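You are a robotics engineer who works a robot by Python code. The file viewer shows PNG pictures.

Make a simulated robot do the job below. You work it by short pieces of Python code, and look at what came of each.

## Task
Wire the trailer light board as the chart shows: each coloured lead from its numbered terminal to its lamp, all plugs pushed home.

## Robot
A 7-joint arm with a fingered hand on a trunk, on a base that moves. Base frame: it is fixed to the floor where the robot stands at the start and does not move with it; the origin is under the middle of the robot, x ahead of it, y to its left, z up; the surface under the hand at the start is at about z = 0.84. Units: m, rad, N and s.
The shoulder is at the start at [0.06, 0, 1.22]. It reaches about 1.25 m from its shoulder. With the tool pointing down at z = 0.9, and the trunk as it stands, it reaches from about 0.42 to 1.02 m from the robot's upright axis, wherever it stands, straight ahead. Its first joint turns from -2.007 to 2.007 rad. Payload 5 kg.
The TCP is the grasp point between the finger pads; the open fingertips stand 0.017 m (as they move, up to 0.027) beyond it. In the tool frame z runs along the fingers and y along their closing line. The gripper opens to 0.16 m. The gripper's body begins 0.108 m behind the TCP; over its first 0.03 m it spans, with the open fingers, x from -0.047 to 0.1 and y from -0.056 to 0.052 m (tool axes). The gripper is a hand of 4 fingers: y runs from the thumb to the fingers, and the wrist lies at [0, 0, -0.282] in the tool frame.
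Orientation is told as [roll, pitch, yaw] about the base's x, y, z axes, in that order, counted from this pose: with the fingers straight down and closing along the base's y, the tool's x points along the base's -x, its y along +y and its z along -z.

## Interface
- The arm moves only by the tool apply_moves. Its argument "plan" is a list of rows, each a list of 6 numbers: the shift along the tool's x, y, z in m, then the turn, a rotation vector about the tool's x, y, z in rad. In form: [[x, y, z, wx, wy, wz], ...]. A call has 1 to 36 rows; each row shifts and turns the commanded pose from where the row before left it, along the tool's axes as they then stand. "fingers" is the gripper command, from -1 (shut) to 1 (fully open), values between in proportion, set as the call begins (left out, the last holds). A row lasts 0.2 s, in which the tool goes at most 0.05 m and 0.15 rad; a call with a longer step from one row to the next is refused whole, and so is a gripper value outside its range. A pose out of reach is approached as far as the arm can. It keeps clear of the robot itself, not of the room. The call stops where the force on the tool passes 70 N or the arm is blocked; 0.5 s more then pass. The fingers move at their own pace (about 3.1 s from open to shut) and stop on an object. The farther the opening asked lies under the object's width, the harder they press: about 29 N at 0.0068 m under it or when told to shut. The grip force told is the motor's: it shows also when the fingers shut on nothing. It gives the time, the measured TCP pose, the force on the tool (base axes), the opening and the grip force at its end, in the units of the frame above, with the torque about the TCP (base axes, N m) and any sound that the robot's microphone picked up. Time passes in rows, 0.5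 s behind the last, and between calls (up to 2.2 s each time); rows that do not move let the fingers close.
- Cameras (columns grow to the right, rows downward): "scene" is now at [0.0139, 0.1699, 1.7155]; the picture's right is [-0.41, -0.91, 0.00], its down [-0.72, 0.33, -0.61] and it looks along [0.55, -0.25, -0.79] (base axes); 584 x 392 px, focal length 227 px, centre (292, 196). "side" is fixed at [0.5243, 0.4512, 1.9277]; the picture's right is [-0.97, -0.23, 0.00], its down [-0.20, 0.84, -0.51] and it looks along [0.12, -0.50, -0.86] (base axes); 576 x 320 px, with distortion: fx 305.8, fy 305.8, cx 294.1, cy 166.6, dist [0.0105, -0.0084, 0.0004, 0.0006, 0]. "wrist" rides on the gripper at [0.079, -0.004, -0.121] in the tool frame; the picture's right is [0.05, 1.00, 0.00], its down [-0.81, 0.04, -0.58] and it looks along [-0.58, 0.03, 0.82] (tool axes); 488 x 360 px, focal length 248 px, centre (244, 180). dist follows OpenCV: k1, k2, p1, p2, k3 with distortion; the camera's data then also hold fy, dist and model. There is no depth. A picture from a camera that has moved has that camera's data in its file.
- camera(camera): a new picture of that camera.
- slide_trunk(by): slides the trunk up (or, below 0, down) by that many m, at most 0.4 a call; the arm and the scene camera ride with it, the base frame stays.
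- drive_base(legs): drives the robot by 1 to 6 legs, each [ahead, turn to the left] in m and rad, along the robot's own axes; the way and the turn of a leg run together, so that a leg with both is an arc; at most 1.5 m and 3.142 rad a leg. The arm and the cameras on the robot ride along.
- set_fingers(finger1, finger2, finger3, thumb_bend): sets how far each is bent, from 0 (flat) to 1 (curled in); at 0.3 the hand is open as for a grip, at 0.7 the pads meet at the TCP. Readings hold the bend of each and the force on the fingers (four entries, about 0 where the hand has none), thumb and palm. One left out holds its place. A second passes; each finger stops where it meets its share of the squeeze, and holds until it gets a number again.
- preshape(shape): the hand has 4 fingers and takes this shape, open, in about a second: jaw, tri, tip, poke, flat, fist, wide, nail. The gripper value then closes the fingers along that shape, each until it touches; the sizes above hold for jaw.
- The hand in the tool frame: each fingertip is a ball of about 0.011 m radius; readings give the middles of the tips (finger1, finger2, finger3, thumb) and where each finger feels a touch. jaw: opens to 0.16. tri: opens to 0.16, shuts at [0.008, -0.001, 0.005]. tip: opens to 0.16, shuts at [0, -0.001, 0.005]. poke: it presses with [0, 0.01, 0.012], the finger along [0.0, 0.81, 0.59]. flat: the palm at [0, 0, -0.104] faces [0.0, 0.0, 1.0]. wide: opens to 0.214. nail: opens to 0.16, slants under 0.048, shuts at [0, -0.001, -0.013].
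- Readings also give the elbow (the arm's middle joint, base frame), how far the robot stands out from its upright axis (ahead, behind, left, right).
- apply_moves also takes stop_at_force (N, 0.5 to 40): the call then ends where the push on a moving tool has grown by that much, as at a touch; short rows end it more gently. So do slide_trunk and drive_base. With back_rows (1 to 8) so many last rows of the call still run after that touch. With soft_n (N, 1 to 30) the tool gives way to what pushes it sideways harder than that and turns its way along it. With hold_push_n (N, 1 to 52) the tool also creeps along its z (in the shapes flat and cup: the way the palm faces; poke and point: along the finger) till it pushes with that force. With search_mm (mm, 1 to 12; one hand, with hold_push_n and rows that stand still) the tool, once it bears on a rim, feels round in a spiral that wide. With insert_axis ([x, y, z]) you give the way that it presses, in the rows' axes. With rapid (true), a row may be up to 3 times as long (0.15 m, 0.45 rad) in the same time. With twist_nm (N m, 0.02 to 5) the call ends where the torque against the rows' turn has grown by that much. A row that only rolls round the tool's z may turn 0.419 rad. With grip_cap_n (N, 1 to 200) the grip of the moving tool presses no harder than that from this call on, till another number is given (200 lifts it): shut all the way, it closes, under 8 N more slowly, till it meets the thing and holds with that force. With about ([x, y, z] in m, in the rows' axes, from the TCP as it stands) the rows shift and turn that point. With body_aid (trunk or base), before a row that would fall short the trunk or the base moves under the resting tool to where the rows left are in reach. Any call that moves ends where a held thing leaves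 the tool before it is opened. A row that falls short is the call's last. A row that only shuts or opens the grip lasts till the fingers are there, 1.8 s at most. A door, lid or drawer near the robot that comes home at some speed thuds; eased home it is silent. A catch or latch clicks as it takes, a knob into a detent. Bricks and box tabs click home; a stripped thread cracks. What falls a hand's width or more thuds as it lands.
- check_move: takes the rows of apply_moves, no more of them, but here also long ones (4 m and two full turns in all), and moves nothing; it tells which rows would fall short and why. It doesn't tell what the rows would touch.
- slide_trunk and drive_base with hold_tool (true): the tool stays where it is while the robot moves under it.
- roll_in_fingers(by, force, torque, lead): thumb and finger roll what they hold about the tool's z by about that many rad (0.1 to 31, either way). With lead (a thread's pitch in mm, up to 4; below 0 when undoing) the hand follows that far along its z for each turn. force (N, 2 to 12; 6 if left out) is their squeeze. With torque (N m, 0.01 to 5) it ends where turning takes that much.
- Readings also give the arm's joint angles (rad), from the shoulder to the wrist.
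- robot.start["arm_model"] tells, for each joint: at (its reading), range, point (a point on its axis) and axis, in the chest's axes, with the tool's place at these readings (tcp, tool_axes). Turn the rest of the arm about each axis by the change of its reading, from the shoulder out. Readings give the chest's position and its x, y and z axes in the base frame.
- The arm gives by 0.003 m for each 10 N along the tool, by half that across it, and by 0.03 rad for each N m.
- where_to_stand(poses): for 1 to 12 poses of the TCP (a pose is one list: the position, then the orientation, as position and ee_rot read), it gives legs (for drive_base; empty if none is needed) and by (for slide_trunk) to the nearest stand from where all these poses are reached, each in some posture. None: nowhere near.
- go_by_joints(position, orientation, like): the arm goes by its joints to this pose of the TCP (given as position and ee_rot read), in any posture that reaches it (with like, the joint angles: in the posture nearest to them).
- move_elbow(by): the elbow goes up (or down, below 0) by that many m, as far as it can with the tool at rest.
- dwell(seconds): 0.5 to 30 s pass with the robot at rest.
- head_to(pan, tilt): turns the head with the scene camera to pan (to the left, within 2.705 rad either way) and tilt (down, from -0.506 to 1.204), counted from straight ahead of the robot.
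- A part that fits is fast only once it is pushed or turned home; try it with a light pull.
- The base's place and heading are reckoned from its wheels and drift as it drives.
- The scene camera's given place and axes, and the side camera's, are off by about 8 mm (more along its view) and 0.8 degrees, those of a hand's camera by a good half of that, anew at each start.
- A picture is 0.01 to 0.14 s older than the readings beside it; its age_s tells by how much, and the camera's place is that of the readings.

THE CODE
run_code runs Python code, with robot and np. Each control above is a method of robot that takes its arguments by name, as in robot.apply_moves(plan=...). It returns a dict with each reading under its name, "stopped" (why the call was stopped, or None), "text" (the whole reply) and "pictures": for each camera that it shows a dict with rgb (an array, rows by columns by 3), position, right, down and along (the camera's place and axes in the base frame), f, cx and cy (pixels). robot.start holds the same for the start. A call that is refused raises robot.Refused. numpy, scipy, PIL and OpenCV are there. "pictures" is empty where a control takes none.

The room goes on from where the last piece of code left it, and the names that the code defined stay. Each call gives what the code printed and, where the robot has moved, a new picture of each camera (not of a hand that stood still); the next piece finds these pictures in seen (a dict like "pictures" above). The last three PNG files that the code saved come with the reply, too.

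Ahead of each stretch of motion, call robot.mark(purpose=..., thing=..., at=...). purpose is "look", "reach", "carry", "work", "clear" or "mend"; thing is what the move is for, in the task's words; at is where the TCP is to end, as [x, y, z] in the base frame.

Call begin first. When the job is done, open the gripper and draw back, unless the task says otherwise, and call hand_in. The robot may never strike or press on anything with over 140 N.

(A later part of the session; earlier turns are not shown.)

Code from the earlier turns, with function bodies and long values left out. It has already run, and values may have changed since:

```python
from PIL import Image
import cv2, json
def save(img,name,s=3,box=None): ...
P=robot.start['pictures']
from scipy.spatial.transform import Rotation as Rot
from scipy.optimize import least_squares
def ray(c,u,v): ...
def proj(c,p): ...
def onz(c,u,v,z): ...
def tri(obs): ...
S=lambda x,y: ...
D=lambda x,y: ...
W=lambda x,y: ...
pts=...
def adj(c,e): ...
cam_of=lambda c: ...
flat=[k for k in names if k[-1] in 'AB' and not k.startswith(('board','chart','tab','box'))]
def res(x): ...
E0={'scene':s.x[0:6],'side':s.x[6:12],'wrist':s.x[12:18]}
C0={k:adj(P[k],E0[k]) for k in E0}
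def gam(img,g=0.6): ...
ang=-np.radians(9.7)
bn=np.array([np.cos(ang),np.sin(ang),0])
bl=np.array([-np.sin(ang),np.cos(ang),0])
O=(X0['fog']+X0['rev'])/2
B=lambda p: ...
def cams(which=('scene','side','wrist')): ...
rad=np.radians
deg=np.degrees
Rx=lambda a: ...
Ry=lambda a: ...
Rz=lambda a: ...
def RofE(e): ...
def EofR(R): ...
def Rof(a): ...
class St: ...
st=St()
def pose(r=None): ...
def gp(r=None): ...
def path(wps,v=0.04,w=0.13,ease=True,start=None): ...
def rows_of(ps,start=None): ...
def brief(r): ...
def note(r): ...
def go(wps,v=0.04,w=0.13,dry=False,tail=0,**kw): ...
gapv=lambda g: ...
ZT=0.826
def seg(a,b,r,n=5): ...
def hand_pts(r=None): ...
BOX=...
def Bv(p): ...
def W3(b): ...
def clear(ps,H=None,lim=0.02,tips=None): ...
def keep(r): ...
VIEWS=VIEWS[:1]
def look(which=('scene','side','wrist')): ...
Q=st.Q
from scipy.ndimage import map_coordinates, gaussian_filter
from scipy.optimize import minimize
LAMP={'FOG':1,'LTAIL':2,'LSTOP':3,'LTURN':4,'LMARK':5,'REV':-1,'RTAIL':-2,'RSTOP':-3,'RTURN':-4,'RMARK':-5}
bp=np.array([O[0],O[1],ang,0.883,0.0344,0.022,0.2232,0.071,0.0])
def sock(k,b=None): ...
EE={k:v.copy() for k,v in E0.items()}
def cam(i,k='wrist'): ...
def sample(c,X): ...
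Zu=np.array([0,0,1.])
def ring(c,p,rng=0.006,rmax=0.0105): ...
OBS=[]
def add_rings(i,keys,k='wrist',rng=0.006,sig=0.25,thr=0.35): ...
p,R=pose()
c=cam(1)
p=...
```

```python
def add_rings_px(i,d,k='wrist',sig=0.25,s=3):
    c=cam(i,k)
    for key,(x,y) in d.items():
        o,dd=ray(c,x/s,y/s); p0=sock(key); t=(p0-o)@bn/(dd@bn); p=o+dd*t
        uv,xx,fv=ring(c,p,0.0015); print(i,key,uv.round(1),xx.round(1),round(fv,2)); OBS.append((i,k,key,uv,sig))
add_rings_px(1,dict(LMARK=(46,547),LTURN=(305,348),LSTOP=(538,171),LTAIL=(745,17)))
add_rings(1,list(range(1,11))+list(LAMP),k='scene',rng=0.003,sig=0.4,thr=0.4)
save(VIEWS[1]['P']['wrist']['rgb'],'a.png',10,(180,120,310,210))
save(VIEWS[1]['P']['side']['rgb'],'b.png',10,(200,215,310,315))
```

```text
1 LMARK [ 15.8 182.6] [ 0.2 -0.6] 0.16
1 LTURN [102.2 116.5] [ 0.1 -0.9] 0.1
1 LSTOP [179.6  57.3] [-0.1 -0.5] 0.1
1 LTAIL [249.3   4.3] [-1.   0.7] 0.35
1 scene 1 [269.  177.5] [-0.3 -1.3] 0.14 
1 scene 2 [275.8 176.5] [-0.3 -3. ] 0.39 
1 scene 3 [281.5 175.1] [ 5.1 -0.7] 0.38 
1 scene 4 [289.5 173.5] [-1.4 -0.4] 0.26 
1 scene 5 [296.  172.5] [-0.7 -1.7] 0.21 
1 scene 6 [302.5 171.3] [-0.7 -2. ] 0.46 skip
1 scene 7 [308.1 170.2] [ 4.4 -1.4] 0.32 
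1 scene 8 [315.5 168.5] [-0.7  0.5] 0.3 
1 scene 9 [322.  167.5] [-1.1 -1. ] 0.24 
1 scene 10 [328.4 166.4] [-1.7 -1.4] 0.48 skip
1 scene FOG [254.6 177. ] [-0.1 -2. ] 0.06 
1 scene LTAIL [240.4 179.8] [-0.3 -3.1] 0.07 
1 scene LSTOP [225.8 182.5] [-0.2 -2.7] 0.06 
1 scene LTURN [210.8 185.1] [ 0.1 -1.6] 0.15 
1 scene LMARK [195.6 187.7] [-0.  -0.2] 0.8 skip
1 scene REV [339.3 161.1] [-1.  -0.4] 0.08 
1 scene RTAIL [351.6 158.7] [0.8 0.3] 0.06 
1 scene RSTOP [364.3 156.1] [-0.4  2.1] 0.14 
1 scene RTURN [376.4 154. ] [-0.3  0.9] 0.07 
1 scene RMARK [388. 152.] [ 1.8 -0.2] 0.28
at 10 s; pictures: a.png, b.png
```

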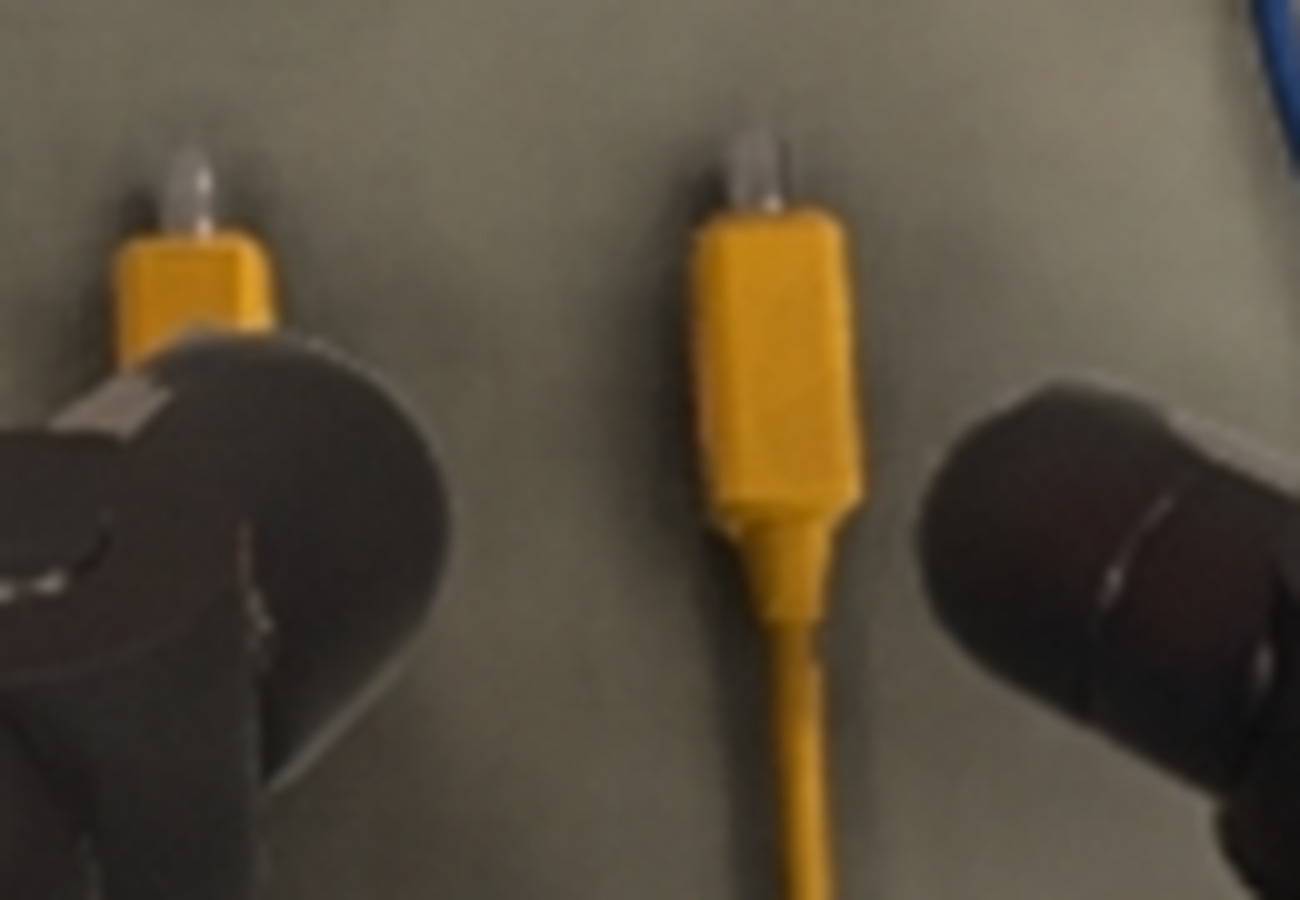

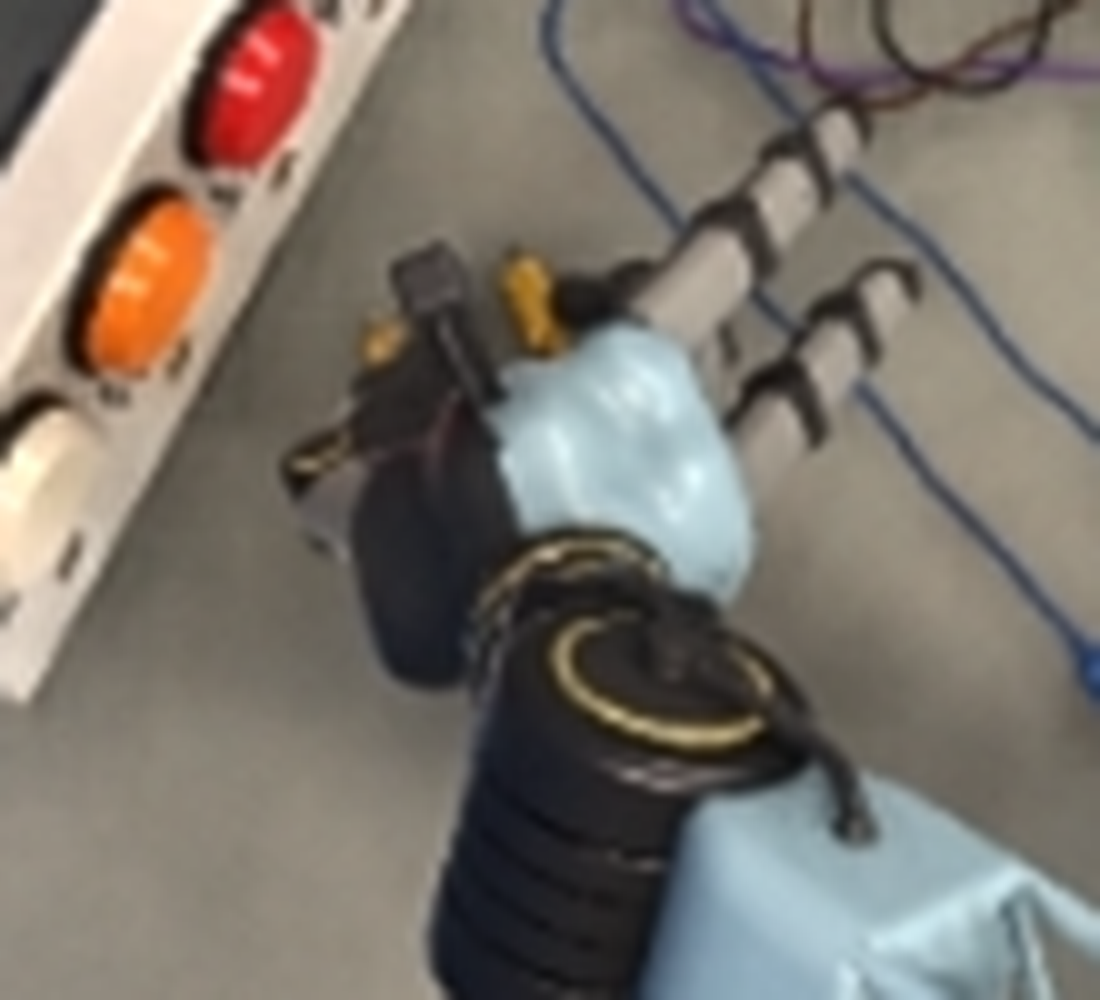

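```python
OBS=[o for o in OBS if not (o[1]=='scene' and o[2] in (2,3,7)) and not (o[0]==1 and o[1]=='wrist' and o[2]=='LTAIL')]
# nominal mount of the wrist camera in the tool frame
MP=np.array([0.079,-0.004,-0.121]); 
def camR(c): return np.c_[c['right'],c['down'],c['along']]
def mount_stats():
    A=[(pose(v['r'])[1].T@(v['P']['wrist']['position']-pose(v['r'])[0]),pose(v['r'])[1].T@camR(v['P']['wrist'])) for v in VIEWS if 'wrist' in v['P']]
    return np.array([a[0] for a in A]),Rot.from_matrix(np.array([a[1] for a in A]))
MR=mount_stats()[1].mean().as_matrix()
def tool_from_cam(c):
    R=Rot.from_matrix(camR(c)@MR.T).as_matrix(); return c['position']-R@MP,R
FREE={k:[(0,cam_of(c),u,v) for c,u,v in pts[k]] for k in flat}
FREE['yelB']+=[(0,'wrist',424.5,141.2),(1,'wrist',257.8,156.5)]
FREE['yelA']+=[(0,'wrist',432,158.3)]
FREE['whA']=[(0,'wrist',488-1147/3,360-848/3),(1,'scene',310+46.5,115+60.2)]
FREE['whB']=[(0,'wrist',488-1233/3,360-902/3),(1,'scene',310+56.7,115+61.2)]
SIDEOBS=[(1,'side','LMARK',np.array([200.6,275.5]),.7),(1,'side','LTURN',np.array([218.0,251.5]),.7)][:0]
TIPOBS=[(1,np.array([0,-0.001,0.0055]),np.array([248.5,173.0]),1.0)]
ZOBS=[]
def fit(verbose=True,ps=0.0007,rs=0.0012):
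    global bp,zp,O,bn,bl,ZT
    fk=list(FREE); wv=sorted({o[0] for o in OBS if o[1]=='wrist'}|{o[0] for k in fk for o in FREE[k] if o[1]=='wrist'})
    def un(x):
        return {'scene':x[0:6],'side':x[6:12],'wrist':x[12:18]},x[18:27],x[27],dict(zip(fk,x[28:28+2*len(fk)].reshape(-1,2))),dict(zip(wv,x[28+2*len(fk):].reshape(-1,6)))
    def res(x,show=False):
        E,b,z,X,dv=un(x); r=[]; CC={}
        def C(i,k):
            if (i,k) not in CC: CC[(i,k)]=adj(VIEWS[i]['P'][k],E[k]+(dv[i] if k=='wrist' else 0))
            return CC[(i,k)]
        for k in E:
            s=0.6 if k=='wrist' else 1
            r+=list(E[k][:3]/(s*np.array([.006,.006,.012])))+list(E[k][3:]/(s*.011))
        for i in wv: r+=list(dv[i]/np.array([ps]*3+[rs]*3))
        r.append(b[8]/0.0005)
        for i,k,key,uv,sg in OBS:
            e=proj(C(i,k),sock(key,b))-uv; r+=list(e/sg)
            if show and np.abs(e/sg).max()>2.5: print('  big',i,k,key,e)
        for n in fk:
            for i,k,u,v in FREE[n]:
                e=proj(C(i,k),np.r_[X[n],z])-[u,v]; r+=list(e/0.5)
                if show and np.abs(e).max()>1.3: print('  big',i,k,n,e)
        for i,pt,uv,sg in TIPOBS:
            p,R=tool_from_cam(VIEWS[i]['P']['wrist']); e=proj(adj(VIEWS[i]['P']['wrist'],E['wrist']),p+R@pt)-uv; r+=list(e/sg)
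            if show: print('  tip',i,e)
        for zz,sg in ZOBS: r.append((z-zz)/sg)
        return np.array(r)
    x0=np.r_[EE['scene'],EE['side'],EE['wrist'],bp,0.833,np.concatenate([onz(cam(FREE[n][0][0],FREE[n][0][1]),*FREE[n][0][2:],0.833)[:2] for n in fk]),np.zeros(6*len(wv))]
    s=least_squares(res,x0,loss='soft_l1',f_scale=2,x_scale=0.001)
    E,b,z,X,dv=un(s.x); EE.update(E); bp=b.copy(); zp=z
    O=np.array([b[0],b[1],0]); bn=np.array([np.cos(b[2]),np.sin(b[2]),0]); bl=np.array([-bn[1],bn[0],0])
    sd=np.sqrt(np.diag(np.linalg.inv(s.jac.T@s.jac)))
    if verbose:
        res(s.x,True); print('cost',round(s.cost,1),len(s.fun)); print(s.x[:18].reshape(3,6)); print('wrist sd',sd[12:18]); print('board',b,deg(b[2]),'\n sd',sd[18:27],'plug z',z,sd[27])
        print('view offsets',{i:(dv[i]*1e3).round(1).tolist() for i in wv[-6:]})
    return X
X=fit()
for k in X: print(k,X[k],B(np.r_[X[k],zp]))
```

```text
tip 1 [ 0.0989 -0.0682]
cost 11.2 167
[[ 0.0043 -0.0043  0.0149  0.0123 -0.0058  0.0015]
 [ 0.0014 -0.0004  0.0011  0.0052  0.007  -0.0021]
 [-0.0028 -0.0035 -0.0127  0.0044 -0.0073 -0.0003]]
wrist sd [0.0008 0.0009 0.0036 0.0041 0.0029 0.0032]
board [ 0.7587 -0.1973 -0.1687  0.8924  0.0341  0.0219  0.2205  0.0703  0.    ] -9.666172479558002 
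 sd [0.0015 0.0012 0.0032 0.0033 0.0001 0.0004 0.0007 0.0004 0.0005] plug z 0.8453209173877274 0.0035231146760828507
view offsets {0: [-0.0, -0.1, -0.0, 0.2, -0.1, -0.3], 1: [-0.1, 0.1, -0.1, -0.1, -0.1, 0.2]}
blackA [ 0.6635 -0.2623] [-0.0829 -0.0801  0.8453]
blackB [ 0.6107 -0.2557] [-0.1361 -0.0824  0.8453]
greenA [ 0.5656 -0.2292] [-0.1851 -0.0639  0.8453]
greenB [ 0.5162 -0.2335] [-0.233  -0.0765  0.8453]
brownA [ 0.4433 -0.1783] [-0.3142 -0.0343  0.8453]
brownB [ 0.4061 -0.139 ] [-0.3574 -0.0018  0.8453]
purpA [ 0.3949 -0.0343] [-0.386   0.0996  0.8453]
purpB [0.3954 0.0155] [-0.3939  0.1487  0.8453]
blueA [0.4705 0.2085] [-0.3523  0.3516  0.8453]
blueB [0.5008 0.2505] [-0.3294  0.3981  0.8453]
yelA [0.7694 0.2044] [-0.0569  0.3978  0.8453]
yelB [0.7299 0.1694] [-0.09    0.3566  0.8453]
whA [ 0.6319 -0.472 ] [-0.0789 -0.2922  0.8453]
whB [ 0.6039 -0.5145] [-0.0994 -0.3388  0.8453]
at 10 s; pictures: none, as the robot has not moved
```

```python
PW,PL,PIN,CH=0.014,0.026,0.009,0.0028
def plug_verts(w=None,L=None):
    h=(w or PW)/2; L=L or PL; V=[]
    for x,s in((-L/2,0.001),(-L/2+0.001,0),(L/2-0.001,0),(L/2,0.001)):
        a=h-s;b=h-CH-s*.4
        V+=[(x,y,z) for y,z in((a,b),(b,a),(-b,a),(-a,b),(-a,-b),(-b,-a),(b,-a),(a,-b))]
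    return np.array(V)
def feat(c,col):
    im=c['rgb'].astype(float)
    if col in('white','black'): return im.mean(2,keepdims=True)*(1 if col=='white' else -1)
    ch=im/(im.sum(2,keepdims=True)+30)*255; ch-=ch.mean(2,keepdims=True)
    d=np.array(COL[col],float); d=d/d.sum(); d-=np.array([.35,.34,.31]); d/=np.linalg.norm(d)
    return (ch@d)[...,None]
COL=dict(yellow=(200,140,20),red=(170,25,20),pink=(235,110,160),brown=(110,55,30),green=(25,125,45),blue=(25,70,160),purple=(100,40,160),orange=(235,90,20))
def outline(c,p,R,V,n=70):
    uv=proj(c,p+V@R.T).astype(np.float32); h=cv2.convexHull(uv)[:,0].astype(float)
    h=np.r_[h,h[:1]]; s=np.r_[0,np.cumsum(np.linalg.norm(np.diff(h,axis=0),axis=1))]
    t=(np.arange(n)+.5)/n*s[-1]; f=lambda t:np.c_[np.interp(t%s[-1],s,h[:,0]),np.interp(t%s[-1],s,h[:,1])]
    q=f(t); d=f(t+.6)-f(t-.6); d/=np.linalg.norm(d,axis=1,keepdims=True)+1e-9; nn=np.c_[d[:,1],-d[:,0]]
    nn*=np.sign(((q-q.mean(0))*nn).sum(1))[:,None]
    return q,nn
def edge_score(F,q,nn,dl=0.8):
    g=lambda u:map_coordinates(F,[u[:,1]-.5,u[:,0]-.5],order=1,mode='nearest')
    e=g(q-dl*nn)-g(q+dl*nn); return np.mean(np.sign(e)*np.abs(e)**0.8)
def fit_plug(c,col,p0,yaw0,z=None,rng=0.006,yr=15,size=False):
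    z=zp if z is None else z
    F0=feat(c,col)[...,0]; V=plug_verts(); x=np.array([0,0,0.]+([0,0] if size else []))
    def f(x,F,dl):
        Vv=plug_verts(PW+x[3]*1e-3,PL+x[4]*1e-3) if size else V
        return -edge_score(F,*outline(c,np.array([p0[0]+x[0]*1e-3,p0[1]+x[1]*1e-3,z]),Rz(rad(yaw0+x[2]*3)),Vv),dl)
    F=gaussian_filter(F0,1.0); g=np.linspace(-rng*1e3,rng*1e3,int(rng*1e3)+1)
    x[:3]=min(((f(np.r_[a,b,y/3,0,0],F,1.5),a,b,y/3) for a in g for b in g for y in np.arange(-yr,yr+1,7.5)))[1:]
    for sg,dl in((0.8,1.2),(0.4,0.8)):
        F=gaussian_filter(F0,sg); s=minimize(f,x,args=(F,dl),method='Nelder-Mead',options=dict(xatol=.02,fatol=1e-3,initial_simplex=np.r_[[x],x+np.eye(len(x))*.7])); x=s.x
    if size: print('size',PW+x[3]*1e-3,PL+x[4]*1e-3)
    return np.array([p0[0]+x[0]*1e-3,p0[1]+x[1]*1e-3,z]),yaw0+x[2]*3,-s.fun
def overlay(c,name,centre,plugs=(),marks=(),half=(55,42),s=7,g=0.7):
    u,v=proj(c,centre); x0=int(np.clip(u-half[0],0,c['rgb'].shape[1]-2*half[0])); y0=int(np.clip(v-half[1],0,c['rgb'].shape[0]-2*half[1]))
    im=gam(c['rgb'][y0:y0+2*half[1],x0:x0+2*half[0]],g); im=np.array(Image.fromarray(im).resize((2*half[0]*s,2*half[1]*s),Image.LANCZOS))
    T=lambda q:((np.array(q)-[x0,y0])*s).round().astype(int)
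    for p,R in plugs:
        for q in outline(c,p,R,plug_verts(),44)[0]: cv2.circle(im,tuple(T(q).tolist()),1,(0,255,255),-1)
        for d in(PL/2+PIN,-PL/2-0.009): cv2.drawMarker(im,tuple(T(proj(c,p+R[:,0]*d)).tolist()),(0,255,255),cv2.MARKER_TILTED_CROSS,8,1)
    for m in marks: cv2.drawMarker(im,tuple(T(proj(c,m)).tolist()),(255,0,255),cv2.MARKER_CROSS,10,1)
    if name: Image.fromarray(im).save(name); print('crop',x0,y0,'x',s)
    return im
c=cam(1)
pp,yw,sc=fit_plug(c,'yellow',X['yelB'],-52,size=True); print(pp,yw,sc)
pp,yw,sc=fit_plug(c,'yellow',X['yelB'],-52); print(pp,yw,sc)
p,R=tool_from_cam(VIEWS[1]['P']['wrist'])
overlay(c,'a.png',pp,[(pp,Rz(rad(yw)))],[p+R@np.array(t) for t in st.r['fingertips']],half=(65,42));
```

```text
size 0.014954474201339942 0.026239418532028908
[0.7297 0.17   0.8453] -48.380356328484204 12.574621121425926
[0.7293 0.1697 0.8453] -48.10771061610521 12.022836756499943
crop 192 115 x 7
at 10 s; pictures: a.png
```

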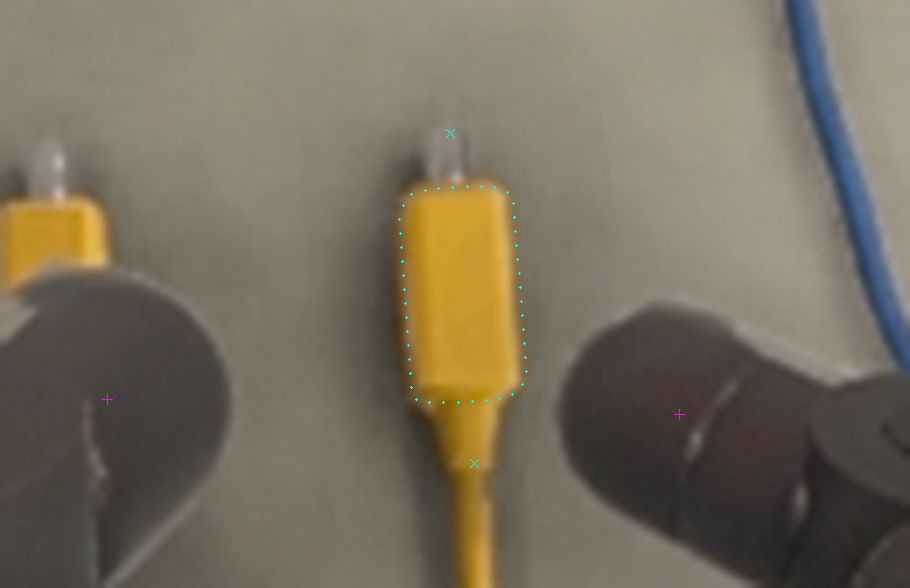

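```python
def in_tool(i,u,v,x):
    p,R=tool_from_cam(VIEWS[i]['P']['wrist']); o,d=ray(cam(i),u,v); o=R.T@(o-p); d=R.T@d
    return o+d*(x-o[0])/d[0]
for n,(u,v,x) in dict(thDIP=(543,523,.013),thDIPtop=(535,490,.013),thDIPleft=(474,525,.013),thMCP=(331,640,.016),thMCPleft=(223,675,.016),fDIP=(977,533,.010),fDIPtop=(965,507,.010),fPIP=(1135,682,.012),fPIPout=(1215,700,.012)).items():
    print(n,in_tool(1,u/3,v/3,x))
for n,(u,v) in dict(thb1=(400,580),thb2=(590,470),fb=(1050,575),fb2=(930,500)).items(): print(n,in_tool(1,u/3,v/3,0.0))
```

```text
thDIP [ 0.013  -0.0385 -0.0184]
thDIPtop [ 0.013  -0.0424 -0.0073]
thDIPleft [ 0.013  -0.0504 -0.02  ]
thMCP [ 0.016  -0.0599 -0.0536]
thMCPleft [ 0.016  -0.0706 -0.0609]
fDIP [ 0.01    0.0429 -0.0111]
fDIPtop [ 0.01    0.0429 -0.0019]
fPIP [ 0.012   0.0551 -0.0517]
fPIPout [ 0.012   0.0654 -0.0547]
thb1 [ 0.     -0.066  -0.0203]
thb2 [ 0.     -0.0377  0.0235]
fb [ 0.      0.0604 -0.0103]
fb2 [0.     0.0417 0.0167]
at 10 s; pictures: none, as the robot has not moved
```

```python
st.G=np.array([0,-0.001,0.0055]); ZT=zp-0.007
def hand_pts(r=None):
    t=np.array((r or st.r)['fingertips']); H={}
    for i,n in enumerate(['f1','f2','f3']):
        x=t[i][0]; base=np.array([x,0.04,-0.105])
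        if t[i][1]>0.075: H[n]=seg(t[i],base,0.011,10)
        else:
            dip=t[i]+[0,.017,-.018]; pip=np.array([x,0.045+0.4*t[i][1],-.052]); H[n]=seg(t[i],dip,.0105,4)+seg(dip,pip,.011)+seg(pip,base,.012)
    dip=t[3]+[0,-.011,-.023]; mcp=np.array([0,min(-0.045+0.5*t[3][1],dip[1]+.02),-.054])
    H['th']=seg(t[3],dip,0.0118,4)+seg(dip,mcp,0.0125)+seg(mcp,[0,-.04,-.11],0.016)
    H['palm']=[np.r_[x,y,z,0.025] for x in(-.025,.025) for y in(-.032,.03) for z in(-.125,-.15)]
    H['cam']=[np.r_[0.089,-0.004,-0.131,0.019],np.r_[0.06,-0.004,-0.135,0.01]]
    H['wrist']=seg([0,0,-.17],[0,0,-.22],0.04,3)+[np.r_[0,0,-.282,0.07]]
    return {k:np.array(v) for k,v in H.items()}
BOX.update(board=([0,-.548,ZT+.018],[.032,.548,1.025]),jbox=([-.022,-.178,bp[3]-.031],[0,.178,bp[3]+.075]),lampsL=([-.027,.19,bp[3]+.052],[0,.535,1.015]),lampsR=([-.027,-.535,bp[3]+.052],[0,-.19,1.015]),table=([-.462,-.652,.79],[.2,.652,ZT]),chart=([.055,-.272,1.03],[.075,.272,1.365]))
def pose_read(r=None):
    r=r or st.r; return np.array(r['position']),RofE(r['ee_rot'])
def pose(r=None):
    if r is not None: return pose_read(r)
    return st.pose
def sync():
    i=look(); st.pose=tool_from_cam(st.Q['wrist']); st.i=i; return i
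def gp(r=None):
    p,R=pose(); return p+R@st.G
def ang_err():
    return deg(Rot.from_matrix(st.pose[1]@Rof(st.a).T).as_rotvec())
def brief(r):
    print(f"[{st.i}] t {r['t']} stop {r['stopped']} | G {gp()} B {B(gp())} angerr {ang_err().round(2)} read-cam {((pose_read(r)[0]-st.pose[0])*1e3).round(1)} F {r['force']} M {r['moment']} gap {r['finger_gap']} gf {r['grasp_force']} ff {r['finger forces']}\n    q {r['joint angles']} elb {r['elbow']}")
    extra=[l for l in r['text'].split('\n') if l.split(':')[0] not in ('t','position','ee_rot','force','moment','finger_gap','grasp_force','shape','bend','finger forces','fingertips','joint angles','elbow','trunk travel left (down, up)','robot x, y, heading','stands out','chest position','chest axes','head pan, tilt',"joints allow a turn about the tool's z of")]
    if extra: print('   ',extra)
def note(r):
    st.r=r; st.log.append(r); sync(); brief(r); return r
st.pose=tool_from_cam(VIEWS[1]['P']['wrist']); st.i=1
dirv=lambda y:np.array([np.cos(rad(y)),np.sin(rad(y)),0])
g=pp-0.005*dirv(yw); g[2]=ZT+0.0118+0.008; a=[yw-180,-42,1.5,3]
print(g); clear(path([(g,a)]))
r=go([(g,a)],v=0.02,fingers=gapv(0.026))
c=cam(st.i); pp2,yw2,sc=fit_plug(c,'yellow',pp,yw); print(pp2,yw2,sc)
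overlay(c,'a.png',pp2,[(pp2,Rz(rad(yw2)))],[gp()],half=(65,42));
```

```text
[0.726  0.1734 0.8581]
clearance 2 rows: {'f2-table': (0.01, 1), 'f3-table': (0.0102, 1), 'th-table': (0.0069, 1)}
[2] t 11.1 stop None | G [0.7262 0.1756 0.8569] B [-0.0947  0.3621  0.8569] angerr [ 0.28 -0.19 -0.06] read-cam [-0.5  2.2 -0.3] F [0.5, 0.8, -0.4] M [-0.04, 0.0, 0.01] gap 0.0253 gf 0.1 ff [0.0, 0.1, 0.0, 0.0, 0.1, 0.0]
    q [-1.319, 1.426, -1.122, 1.813, 0.855, 0.532, 2.464] elb [0.2195, 0.4678, 1.2754]
[0.7291 0.1689 0.8453] -45.7217605370685 12.532161825770816
crop 185 123 x 7
at 11 s; pictures: scene, wrist, side, a.png
```

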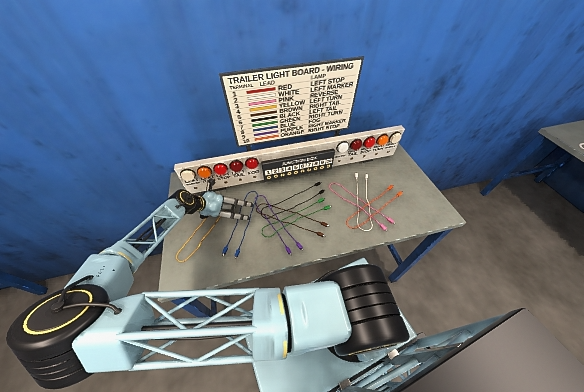

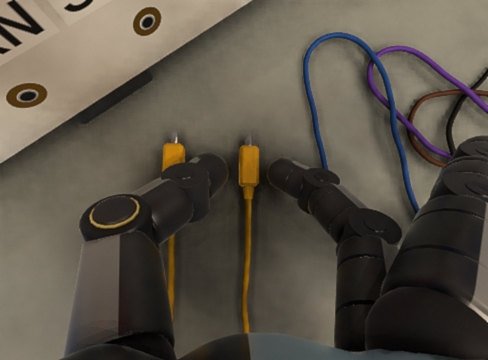

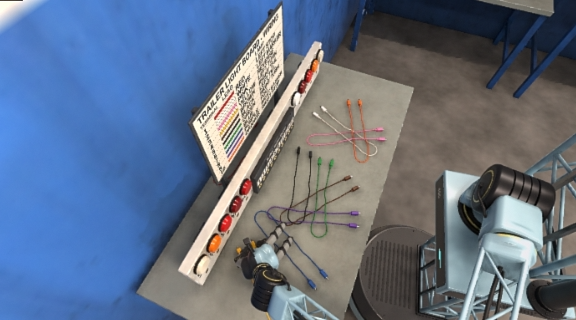

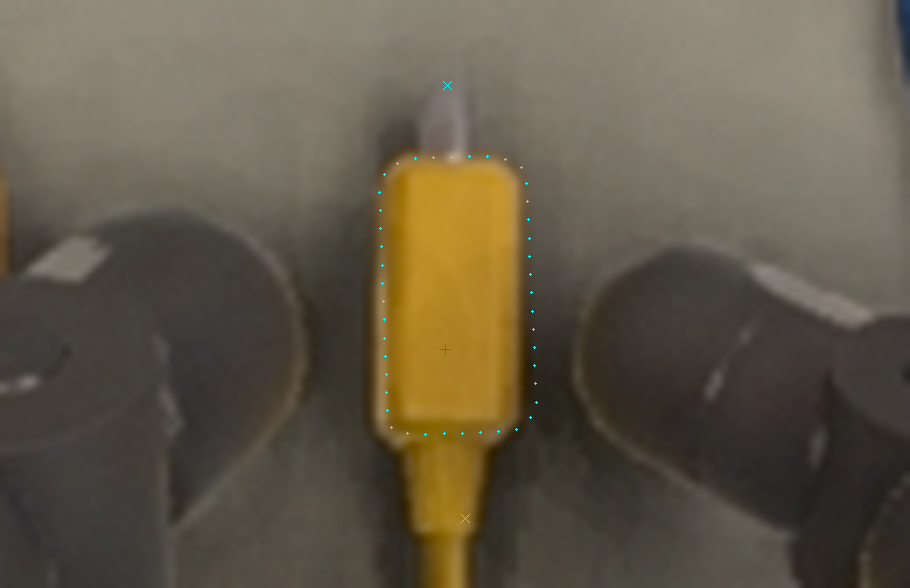

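```python
def edge_score(F,q,nn,dl=0.8):
    g=lambda u:np.stack([map_coordinates(F[...,j],[u[:,1]-.5,u[:,0]-.5],order=1,mode='nearest') for j in range(3)],1)
    a=g(q-dl*nn); b=g(q+dl*nn); d=g(q-2.2*nn)-g(q+2.2*nn); m=d.mean(0); m/=np.linalg.norm(m)+1e-9
    e=(a-b)@m; return np.mean(np.sign(e)*np.abs(e)**0.8)
def coarse_score(F1,q,nn,dl):
    g=lambda u:map_coordinates(F1,[u[:,1]-.5,u[:,0]-.5],order=1,mode='nearest')
    e=g(q-dl*nn)-g(q+dl*nn); return np.mean(np.sign(e)*np.abs(e)**0.8)
def blur3(c,s): return gaussian_filter(c['rgb'].astype(float),(s,s,0))
def fit_plug(c,col,p0,yaw0,z=None,rng=0.006,yr=15,size=False):
    z=zp if z is None else z
    V=plug_verts(); x=np.array([0,0,0.]+([0,0] if size else []))
    def ol(x):
        Vv=plug_verts(PW+x[3]*1e-3,PL+x[4]*1e-3) if len(x)>3 else V
        return outline(c,np.array([p0[0]+x[0]*1e-3,p0[1]+x[1]*1e-3,z]),Rz(rad(yaw0+x[2]*3)),Vv)
    F=gaussian_filter(feat(c,col)[...,0],1.0); g=np.linspace(-rng*1e3,rng*1e3,int(rng*1e3)+1)
    x[:3]=min(((-coarse_score(F,*ol(np.r_[a,b,y/3]),1.5),a,b,y/3) for a in g for b in g for y in np.arange(-yr,yr+1,7.5)))[1:]
    for sg,dl in((0.8,1.2),(0.4,0.7)):
        F=blur3(c,sg); s=minimize(lambda x:-edge_score(F,*ol(x),dl),x,method='Nelder-Mead',options=dict(xatol=.02,fatol=1e-3,initial_simplex=np.r_[[x],x+np.eye(len(x))*.7])); x=s.x
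    if size: print('size',PW+x[3]*1e-3,PL+x[4]*1e-3)
    return np.array([p0[0]+x[0]*1e-3,p0[1]+x[1]*1e-3,z]),yaw0+x[2]*3,-s.fun
for i in (1,2): print(fit_plug(cam(i),'yellow',pp,yw,size=True))
add_rings(2,['LTURN','LSTOP'])
TIPOBS.append((2,np.array([0,-0.0006,0.0055]),np.array([185+441/7,123+352/7]),1.0))
X=fit(ps=0.001,rs=0.002)
for i in (1,2): print(fit_plug(cam(i),'yellow',pp,yw,size=True))
pp2,yw2,sc=fit_plug(cam(2),'yellow',pp,yw)
overlay(cam(2),'a.png',pp2,[(pp2,Rz(rad(yw2)))],[gp()],half=(65,42));
```

```text
size 0.013146997053266914 0.025606371036433036
(array([0.7298, 0.1697, 0.8453]), np.float64(-48.094398594027226), np.float64(25.60595882994897))
size 0.013286124292273003 0.02466758151718136
(array([0.7302, 0.1692, 0.8453]), np.float64(-48.303439995264576), np.float64(24.535527514160076))
2 wrist LTURN [27.9 96.1] [-0.6 -1.4] 0.04 
2 wrist LSTOP [147.6  22.3] [-0.6 -1.5] 0.03 
  tip 1 [-0.3909  0.0309]
  tip 2 [ 0.7003 -0.2349]
cost 12.3 179
[[ 0.004  -0.0041  0.0143  0.0121 -0.0052  0.0027]
 [ 0.0014 -0.0004  0.001   0.0051  0.0077 -0.001 ]
 [-0.0025 -0.0033 -0.0133  0.0058 -0.0075  0.0011]]
wrist sd [0.0007 0.0008 0.0038 0.0042 0.0032 0.0036]
board [ 0.7579 -0.1976 -0.1703  0.8925  0.0341  0.0219  0.2205  0.0704  0.    ] -9.756905062009464 
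 sd [0.0015 0.0013 0.0034 0.0035 0.0001 0.0004 0.0007 0.0004 0.0005] plug z 0.8454434641650875 0.003685797522693634
view offsets {0: [-0.3, -0.2, 0.1, 0.5, -0.7, -0.3], 1: [-0.1, 0.1, 0.5, -0.4, 0.0, 0.8], 2: [-0.2, 0.2, -0.8, 0.2, -0.2, -0.4]}
size 0.013180507335112319 0.025678305057856152
(array([0.7296, 0.1693, 0.8454]), np.float64(-48.189934125401926), np.float64(25.597590383255252))
size 0.013326688960221598 0.024728739721915097
(array([0.7301, 0.1689, 0.8454]), np.float64(-48.39469747749149), np.float64(24.535337627583594))
crop 183 124 x 7
at 11 s; pictures: a.png
```

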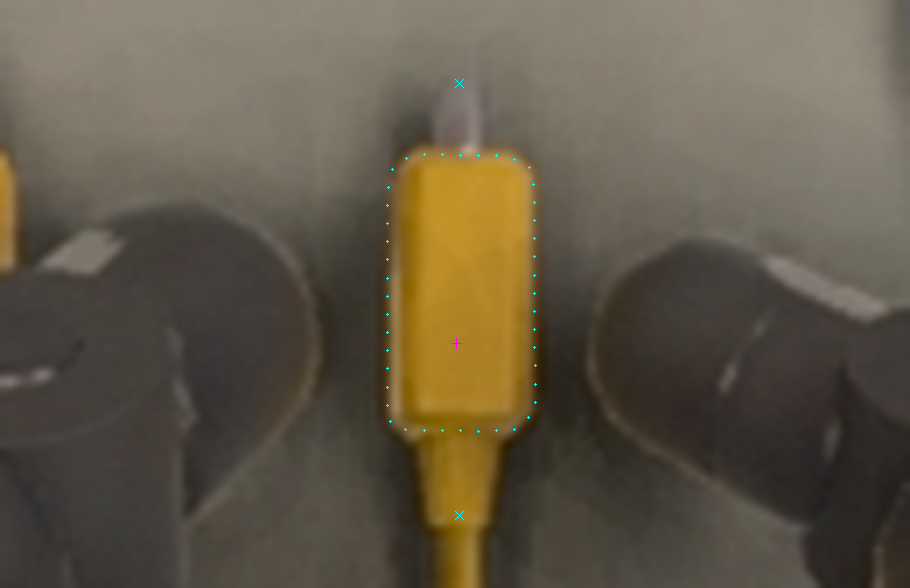

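```python
PW,PL=0.0135,0.0255
def line(d,n,dR=None):
    p,R=pose(); return [[float(x) for x in np.r_[R.T@np.array(d)/n,0,0,0]] for _ in range(n)]
g=pp2-0.0058*dirv(yw2); d=g-gp(); d[2]=-0.002; print(d)
rows=line(d,1)+line([0,0,-0.011],11)
r=note(robot.apply_moves(plan=rows,stop_at_force=2.5))
print(r['text'])
```

```text
[-0.0007 -0.0015 -0.002 ]
[3] t 12.0 stop stopped in row 2: the force on the tool changed by as much as was asked; the commanded pose now lies on the row's line, as far along as the tool got | G [0.7248 0.1748 0.8565] B [-0.0957  0.3614  0.8565] angerr [ 0.37 -0.23 -0.14] read-cam [0.8 1.5 0.6] F [-0.4, 0.3, 0.7] M [0.04, 0.0, 0.0] gap 0.0252 gf 0.1 ff [0.0, 0.0, 0.0, 0.0, 0.5, 0.0]
    q [-1.319, 1.424, -1.121, 1.815, 0.857, 0.529, 2.461] elb [0.2195, 0.4678, 1.2754]
    ['touch: [-, -, -, [-0.0078, -0.0295, 0.0185]]', "stopped in row 2: the force on the tool changed by as much as was asked; the commanded pose now lies on the row's line, as far along as the tool got"]
t: 12.0
position: [0.7226, 0.1786, 0.8613]
ee_rot: [0.077, 0.729, 2.318]
force: [-0.4, 0.3, 0.7]
moment: [0.04, 0.0, 0.0]
finger_gap: 0.0252
grasp_force: 0.1
shape: tip
bend: [0.02, 0.64, 0.01, 0.64]
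finger forces: [0.0, 0.0, 0.0, 0.0, 0.5, 0.0]
fingertips: [[0.0299, 0.1229, -0.0127], [-0.0002, 0.0233, 0.0066], [-0.0307, 0.1257, -0.0157], [0.0004, -0.0264, 0.0038]]
touch: [-, -, -, [-0.0078, -0.0295, 0.0185]]
joint angles: [-1.319, 1.424, -1.121, 1.815, 0.857, 0.529, 2.461]
elbow: [0.2195, 0.4678, 1.2754]
joints allow a turn about the tool's z of: [0.698, -6.283]
trunk travel left (down, up): [-0.578, 0.412]
robot x, y, heading: [0.0025, 0.0031, 0.003]
stands out: [0.774, 0.31, 0.558, 0.35]
chest position: [0.0, 0.0012, 1.2224]
chest axes: [[1.0, 0.0, 0.0], [0.0, 1.0, -0.0001], [0.0, 0.0001, 1.0]]
head pan, tilt: [-0.424, 0.916]
stopped in row 2: the force on the tool changed by as much as was asked; the commanded pose now lies on the row's line, as far along as the tool got
at 12 s; pictures: scene, wrist, side
```

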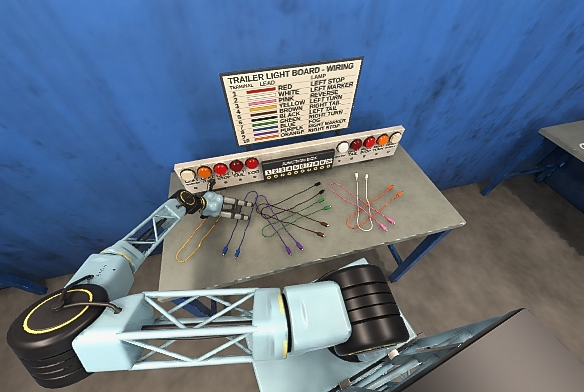

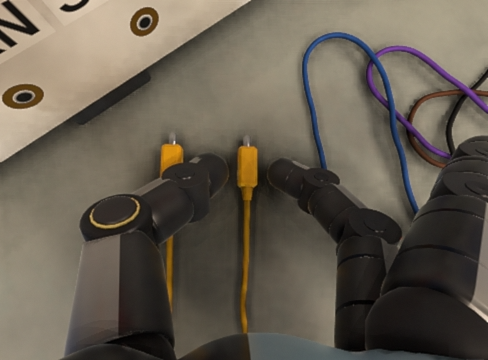

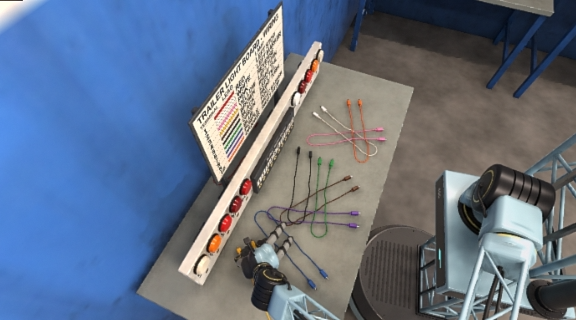

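```python
g=gp()+[0,0,-0.0012]+0.001*dirv(yw2); a=[yw2-180,-42,0,3]
r=go([(g,a)],tail=4,fingers=-1,grip_cap_n=20)
print(r['text'])
c=cam(st.i); overlay(c,'a.png',gp(),[],[gp()],half=(65,42));
```

```text
[4] t 13.5 stop None | G [0.7264 0.173  0.8555] B [-0.0938  0.3599  0.8555] angerr [-0.04  0.08  0.38] read-cam [-0.1  2.1  0.6] F [-1.4, -0.5, 1.5] M [-0.08, 0.15, -0.03] gap 0.0091 gf 11.2 ff [0.0, 7.0, 1.3, 0.1, 7.1, 0.0]
    q [-1.316, 1.412, -1.108, 1.829, 0.871, 0.494, 2.447] elb [0.2256, 0.4713, 1.2828]
    ['mean force: [0.33, 0.06, 1.67]', 'touch: [-, [-0.0022, 0.0059, 0.0076], [-0.0375, 0.1135, 0.0007], [-0.0024, -0.0076, 0.0069]]']
t: 13.5
position: [0.7233, 0.1774, 0.8602]
ee_rot: [0.054, 0.731, 2.311]
force: [-1.4, -0.5, 1.5]
mean force: [0.33, 0.06, 1.67]
moment: [-0.08, 0.15, -0.03]
finger_gap: 0.0091
grasp_force: 11.2
shape: tip
bend: [0.12, 0.69, 0.11, 0.67]
finger forces: [0.0, 7.0, 1.3, 0.1, 7.1, 0.0]
fingertips: [[0.03, 0.1131, -0.0045], [-0.0003, 0.0124, 0.0061], [-0.0296, 0.1142, -0.0066], [-0.0002, -0.0166, 0.0042]]
touch: [-, [-0.0022, 0.0059, 0.0076], [-0.0375, 0.1135, 0.0007], [-0.0024, -0.0076, 0.0069]]
joint angles: [-1.316, 1.412, -1.108, 1.829, 0.871, 0.494, 2.447]
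elbow: [0.2256, 0.4713, 1.2828]
joints allow a turn about the tool's z of: [0.698, -6.283]
trunk travel left (down, up): [-0.578, 0.412]
robot x, y, heading: [0.0025, 0.0031, 0.003]
stands out: [0.77, 0.31, 0.557, 0.35]
chest position: [0.0, 0.0012, 1.2224]
chest axes: [[1.0, 0.0, 0.0], [0.0, 1.0, -0.0001], [0.0, 0.0001, 1.0]]
head pan, tilt: [-0.424, 0.916]
crop 183 131 x 7
at 14 s; pictures: scene, wrist, side, a.png
```

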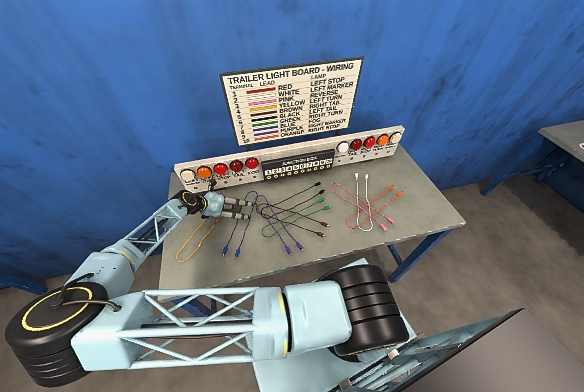

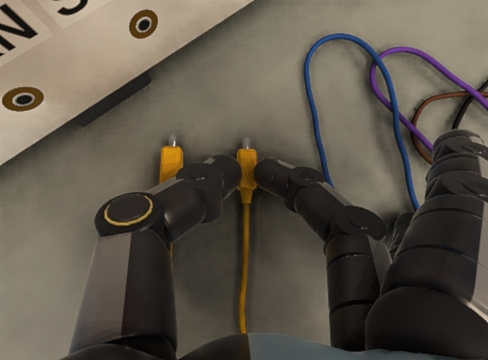

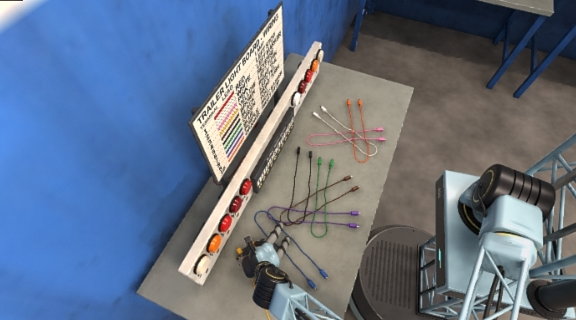

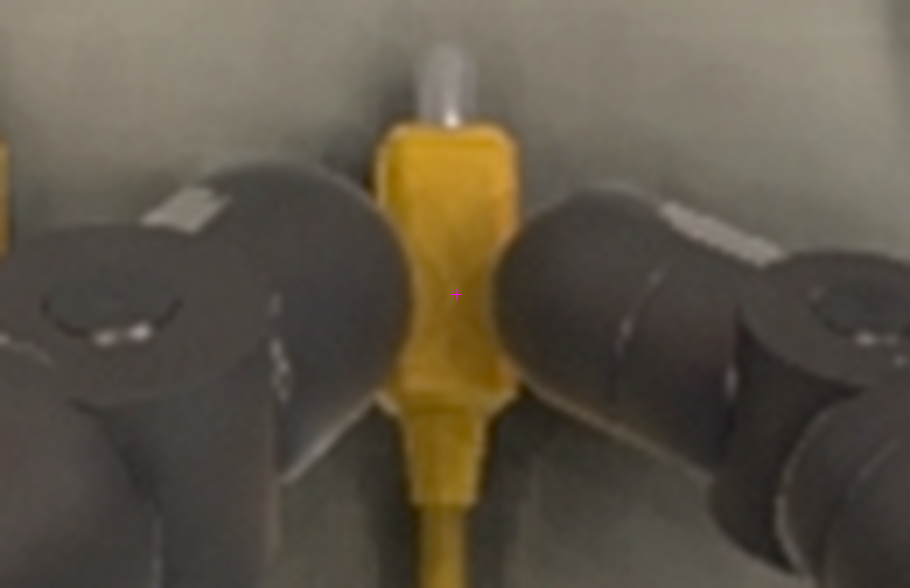

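```python
robot.mark(purpose="carry",thing="yellow lead's plug to terminal 4",at=list(map(float,sock(4)-0.02*bn)))
r=note(robot.set_fingers(finger1=0.0,finger3=0.0)); print(r['bend'],r['fingertips'])
r=go([(gp()+[-0.003,-0.004,0.03],st.a)],v=0.012)
print(r['bend'],r['fingertips'])
c=cam(st.i); overlay(c,'a.png',gp(),[],[gp()],half=(65,42));
```

```text
[5] t 14.5 stop None | G [0.7265 0.1733 0.8555] B [-0.0937  0.3602  0.8555] angerr [-0.02  0.04  0.39] read-cam [-0.1  2.1  0.5] F [0.8, 0.2, 0.7] M [0.03, -0.03, -0.02] gap 0.1306 gf 8.7 ff [0.0, 8.7, 0.1, 0.1, 8.5, 0.0]
    q [-1.316, 1.412, -1.108, 1.829, 0.871, 0.494, 2.447] elb [0.2256, 0.4713, 1.2828]
    ['mean force: [-0.5, -0.06, 1.03]', 'touch: [-, [-0.0016, 0.0064, 0.0079], -, [-0.002, -0.0074, 0.0069]]']
[0.01, 0.69, 0.02, 0.67] [[0.0302, 0.1242, -0.0152], [-0.0003, 0.0124, 0.0061], [-0.0299, 0.1247, -0.0156], [0.0005, -0.0155, 0.0025]]
[6] t 16.0 stop None | G [0.7252 0.1674 0.8855] B [-0.0941  0.3542  0.8855] angerr [-0.07 -0.03 -0.15] read-cam [-1.3  1.7  0.9] F [-0.5, -0.2, -0.4] M [0.03, 0.04, -0.05] gap 0.1306 gf 8.4 ff [0.0, 8.0, 0.1, 0.0, 8.2, 0.0]
    q [-1.326, 1.374, -1.14, 1.855, 0.852, 0.513, 2.431] elb [0.2169, 0.4704, 1.3015]
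    ['touch: [-, [-0.0019, 0.0062, 0.0082], -, [-0.0013, -0.0074, 0.0067]]']
[0.01, 0.69, 0.02, 0.67] [[0.0302, 0.1242, -0.0152], [-0.0003, 0.0124, 0.0061], [-0.0299, 0.1247, -0.0156], [0.0005, -0.0155, 0.0025]]
crop 183 131 x 7
at 16 s; pictures: scene, wrist, side, a.png
```

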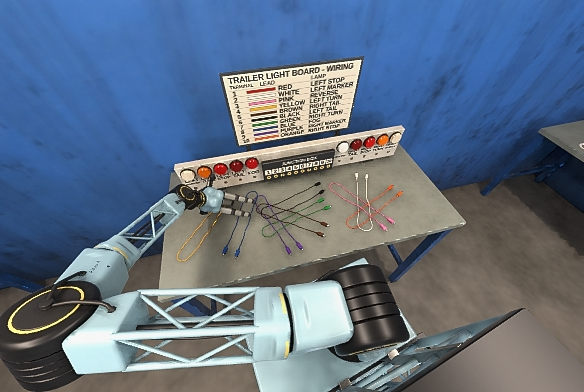

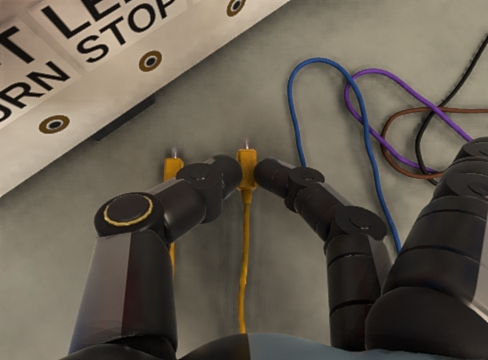

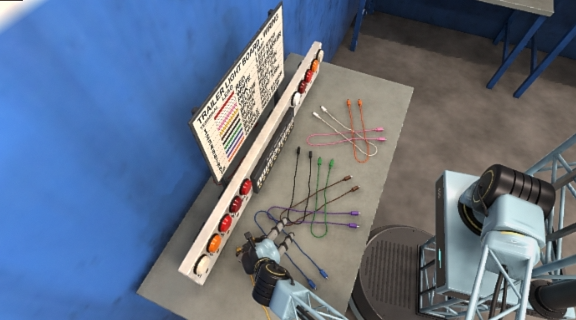

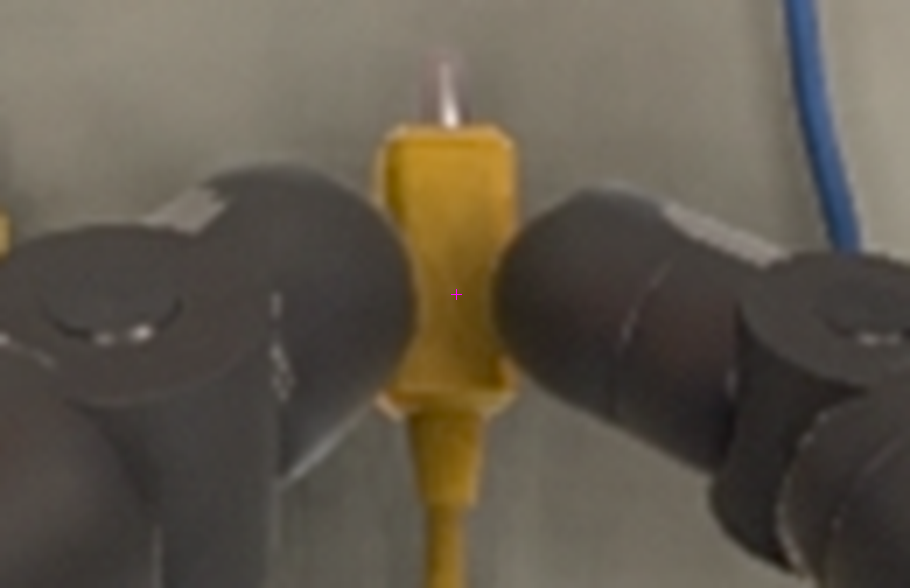

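```python
YB=deg(bp[2])
hz=0.8555-zp   # pinch height above the plug's axis
tg=sock(4)-bn*(0.0185+0.009+0.014)+[0,0,hz]
wps=[(W3([-0.10,0.2,0.915]),[-205,-42,0,3]),(tg,[YB-180,-42,0,3])]
clear(path(wps,0.035))
r=go(wps,v=0.035)
add_rings(st.i,[1,2,3,4,5,6,7],thr=0.25)
c=cam(st.i); overlay(c,'a.png',gp()+0.02*bn,[],[gp(),sock(4)],half=(75,55));
```

```text
clearance 11 rows: {}
[7] t 18.3 stop stopped in row 9: the held thing left the tool; the commanded pose is now the measured one | G [ 0.6912 -0.038   0.9144] B [-0.0927  0.146   0.9144] angerr [-0.44 -0.03 -8.2 ] read-cam [-1.2  0.7 -0.1] F [-0.8, 0.0, 0.6] M [0.03, -0.01, -0.01] gap 0.1284 gf 0.0 ff [0.0, 0.0, 0.0, 0.1, 0.0, 0.1]
    q [-0.578, 0.798, -0.569, 2.318, 0.08, -0.497, 2.105] elb [0.3938, 0.193, 1.5485]
    ['stopped in row 9: the held thing left the tool; the commanded pose is now the measured one']
7 wrist 1 [218.5  92.7] [ 3.7 -6.3] 0.01 
7 wrist 2 [262.4  88.6] [ 2.2 -6.7] 0.02 
7 wrist 3 [304.9  84.6] [ 0.5 -7.1] 0.03 
7 wrist 4 [346.3  80.7] [-1.5 -7.5] 0.03 
7 wrist 5 [386.5  77. ] [-3.6 -7.9] 0.03 
7 wrist 6 [424.9  70.3] [-0.6 -2.8] 0.58 skip
7 wrist 7 [464.4  66.5] [-3.4 -3. ] 0.6 skip
crop 168 88 x 7
at 18 s; pictures: scene, wrist, side, a.png
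```

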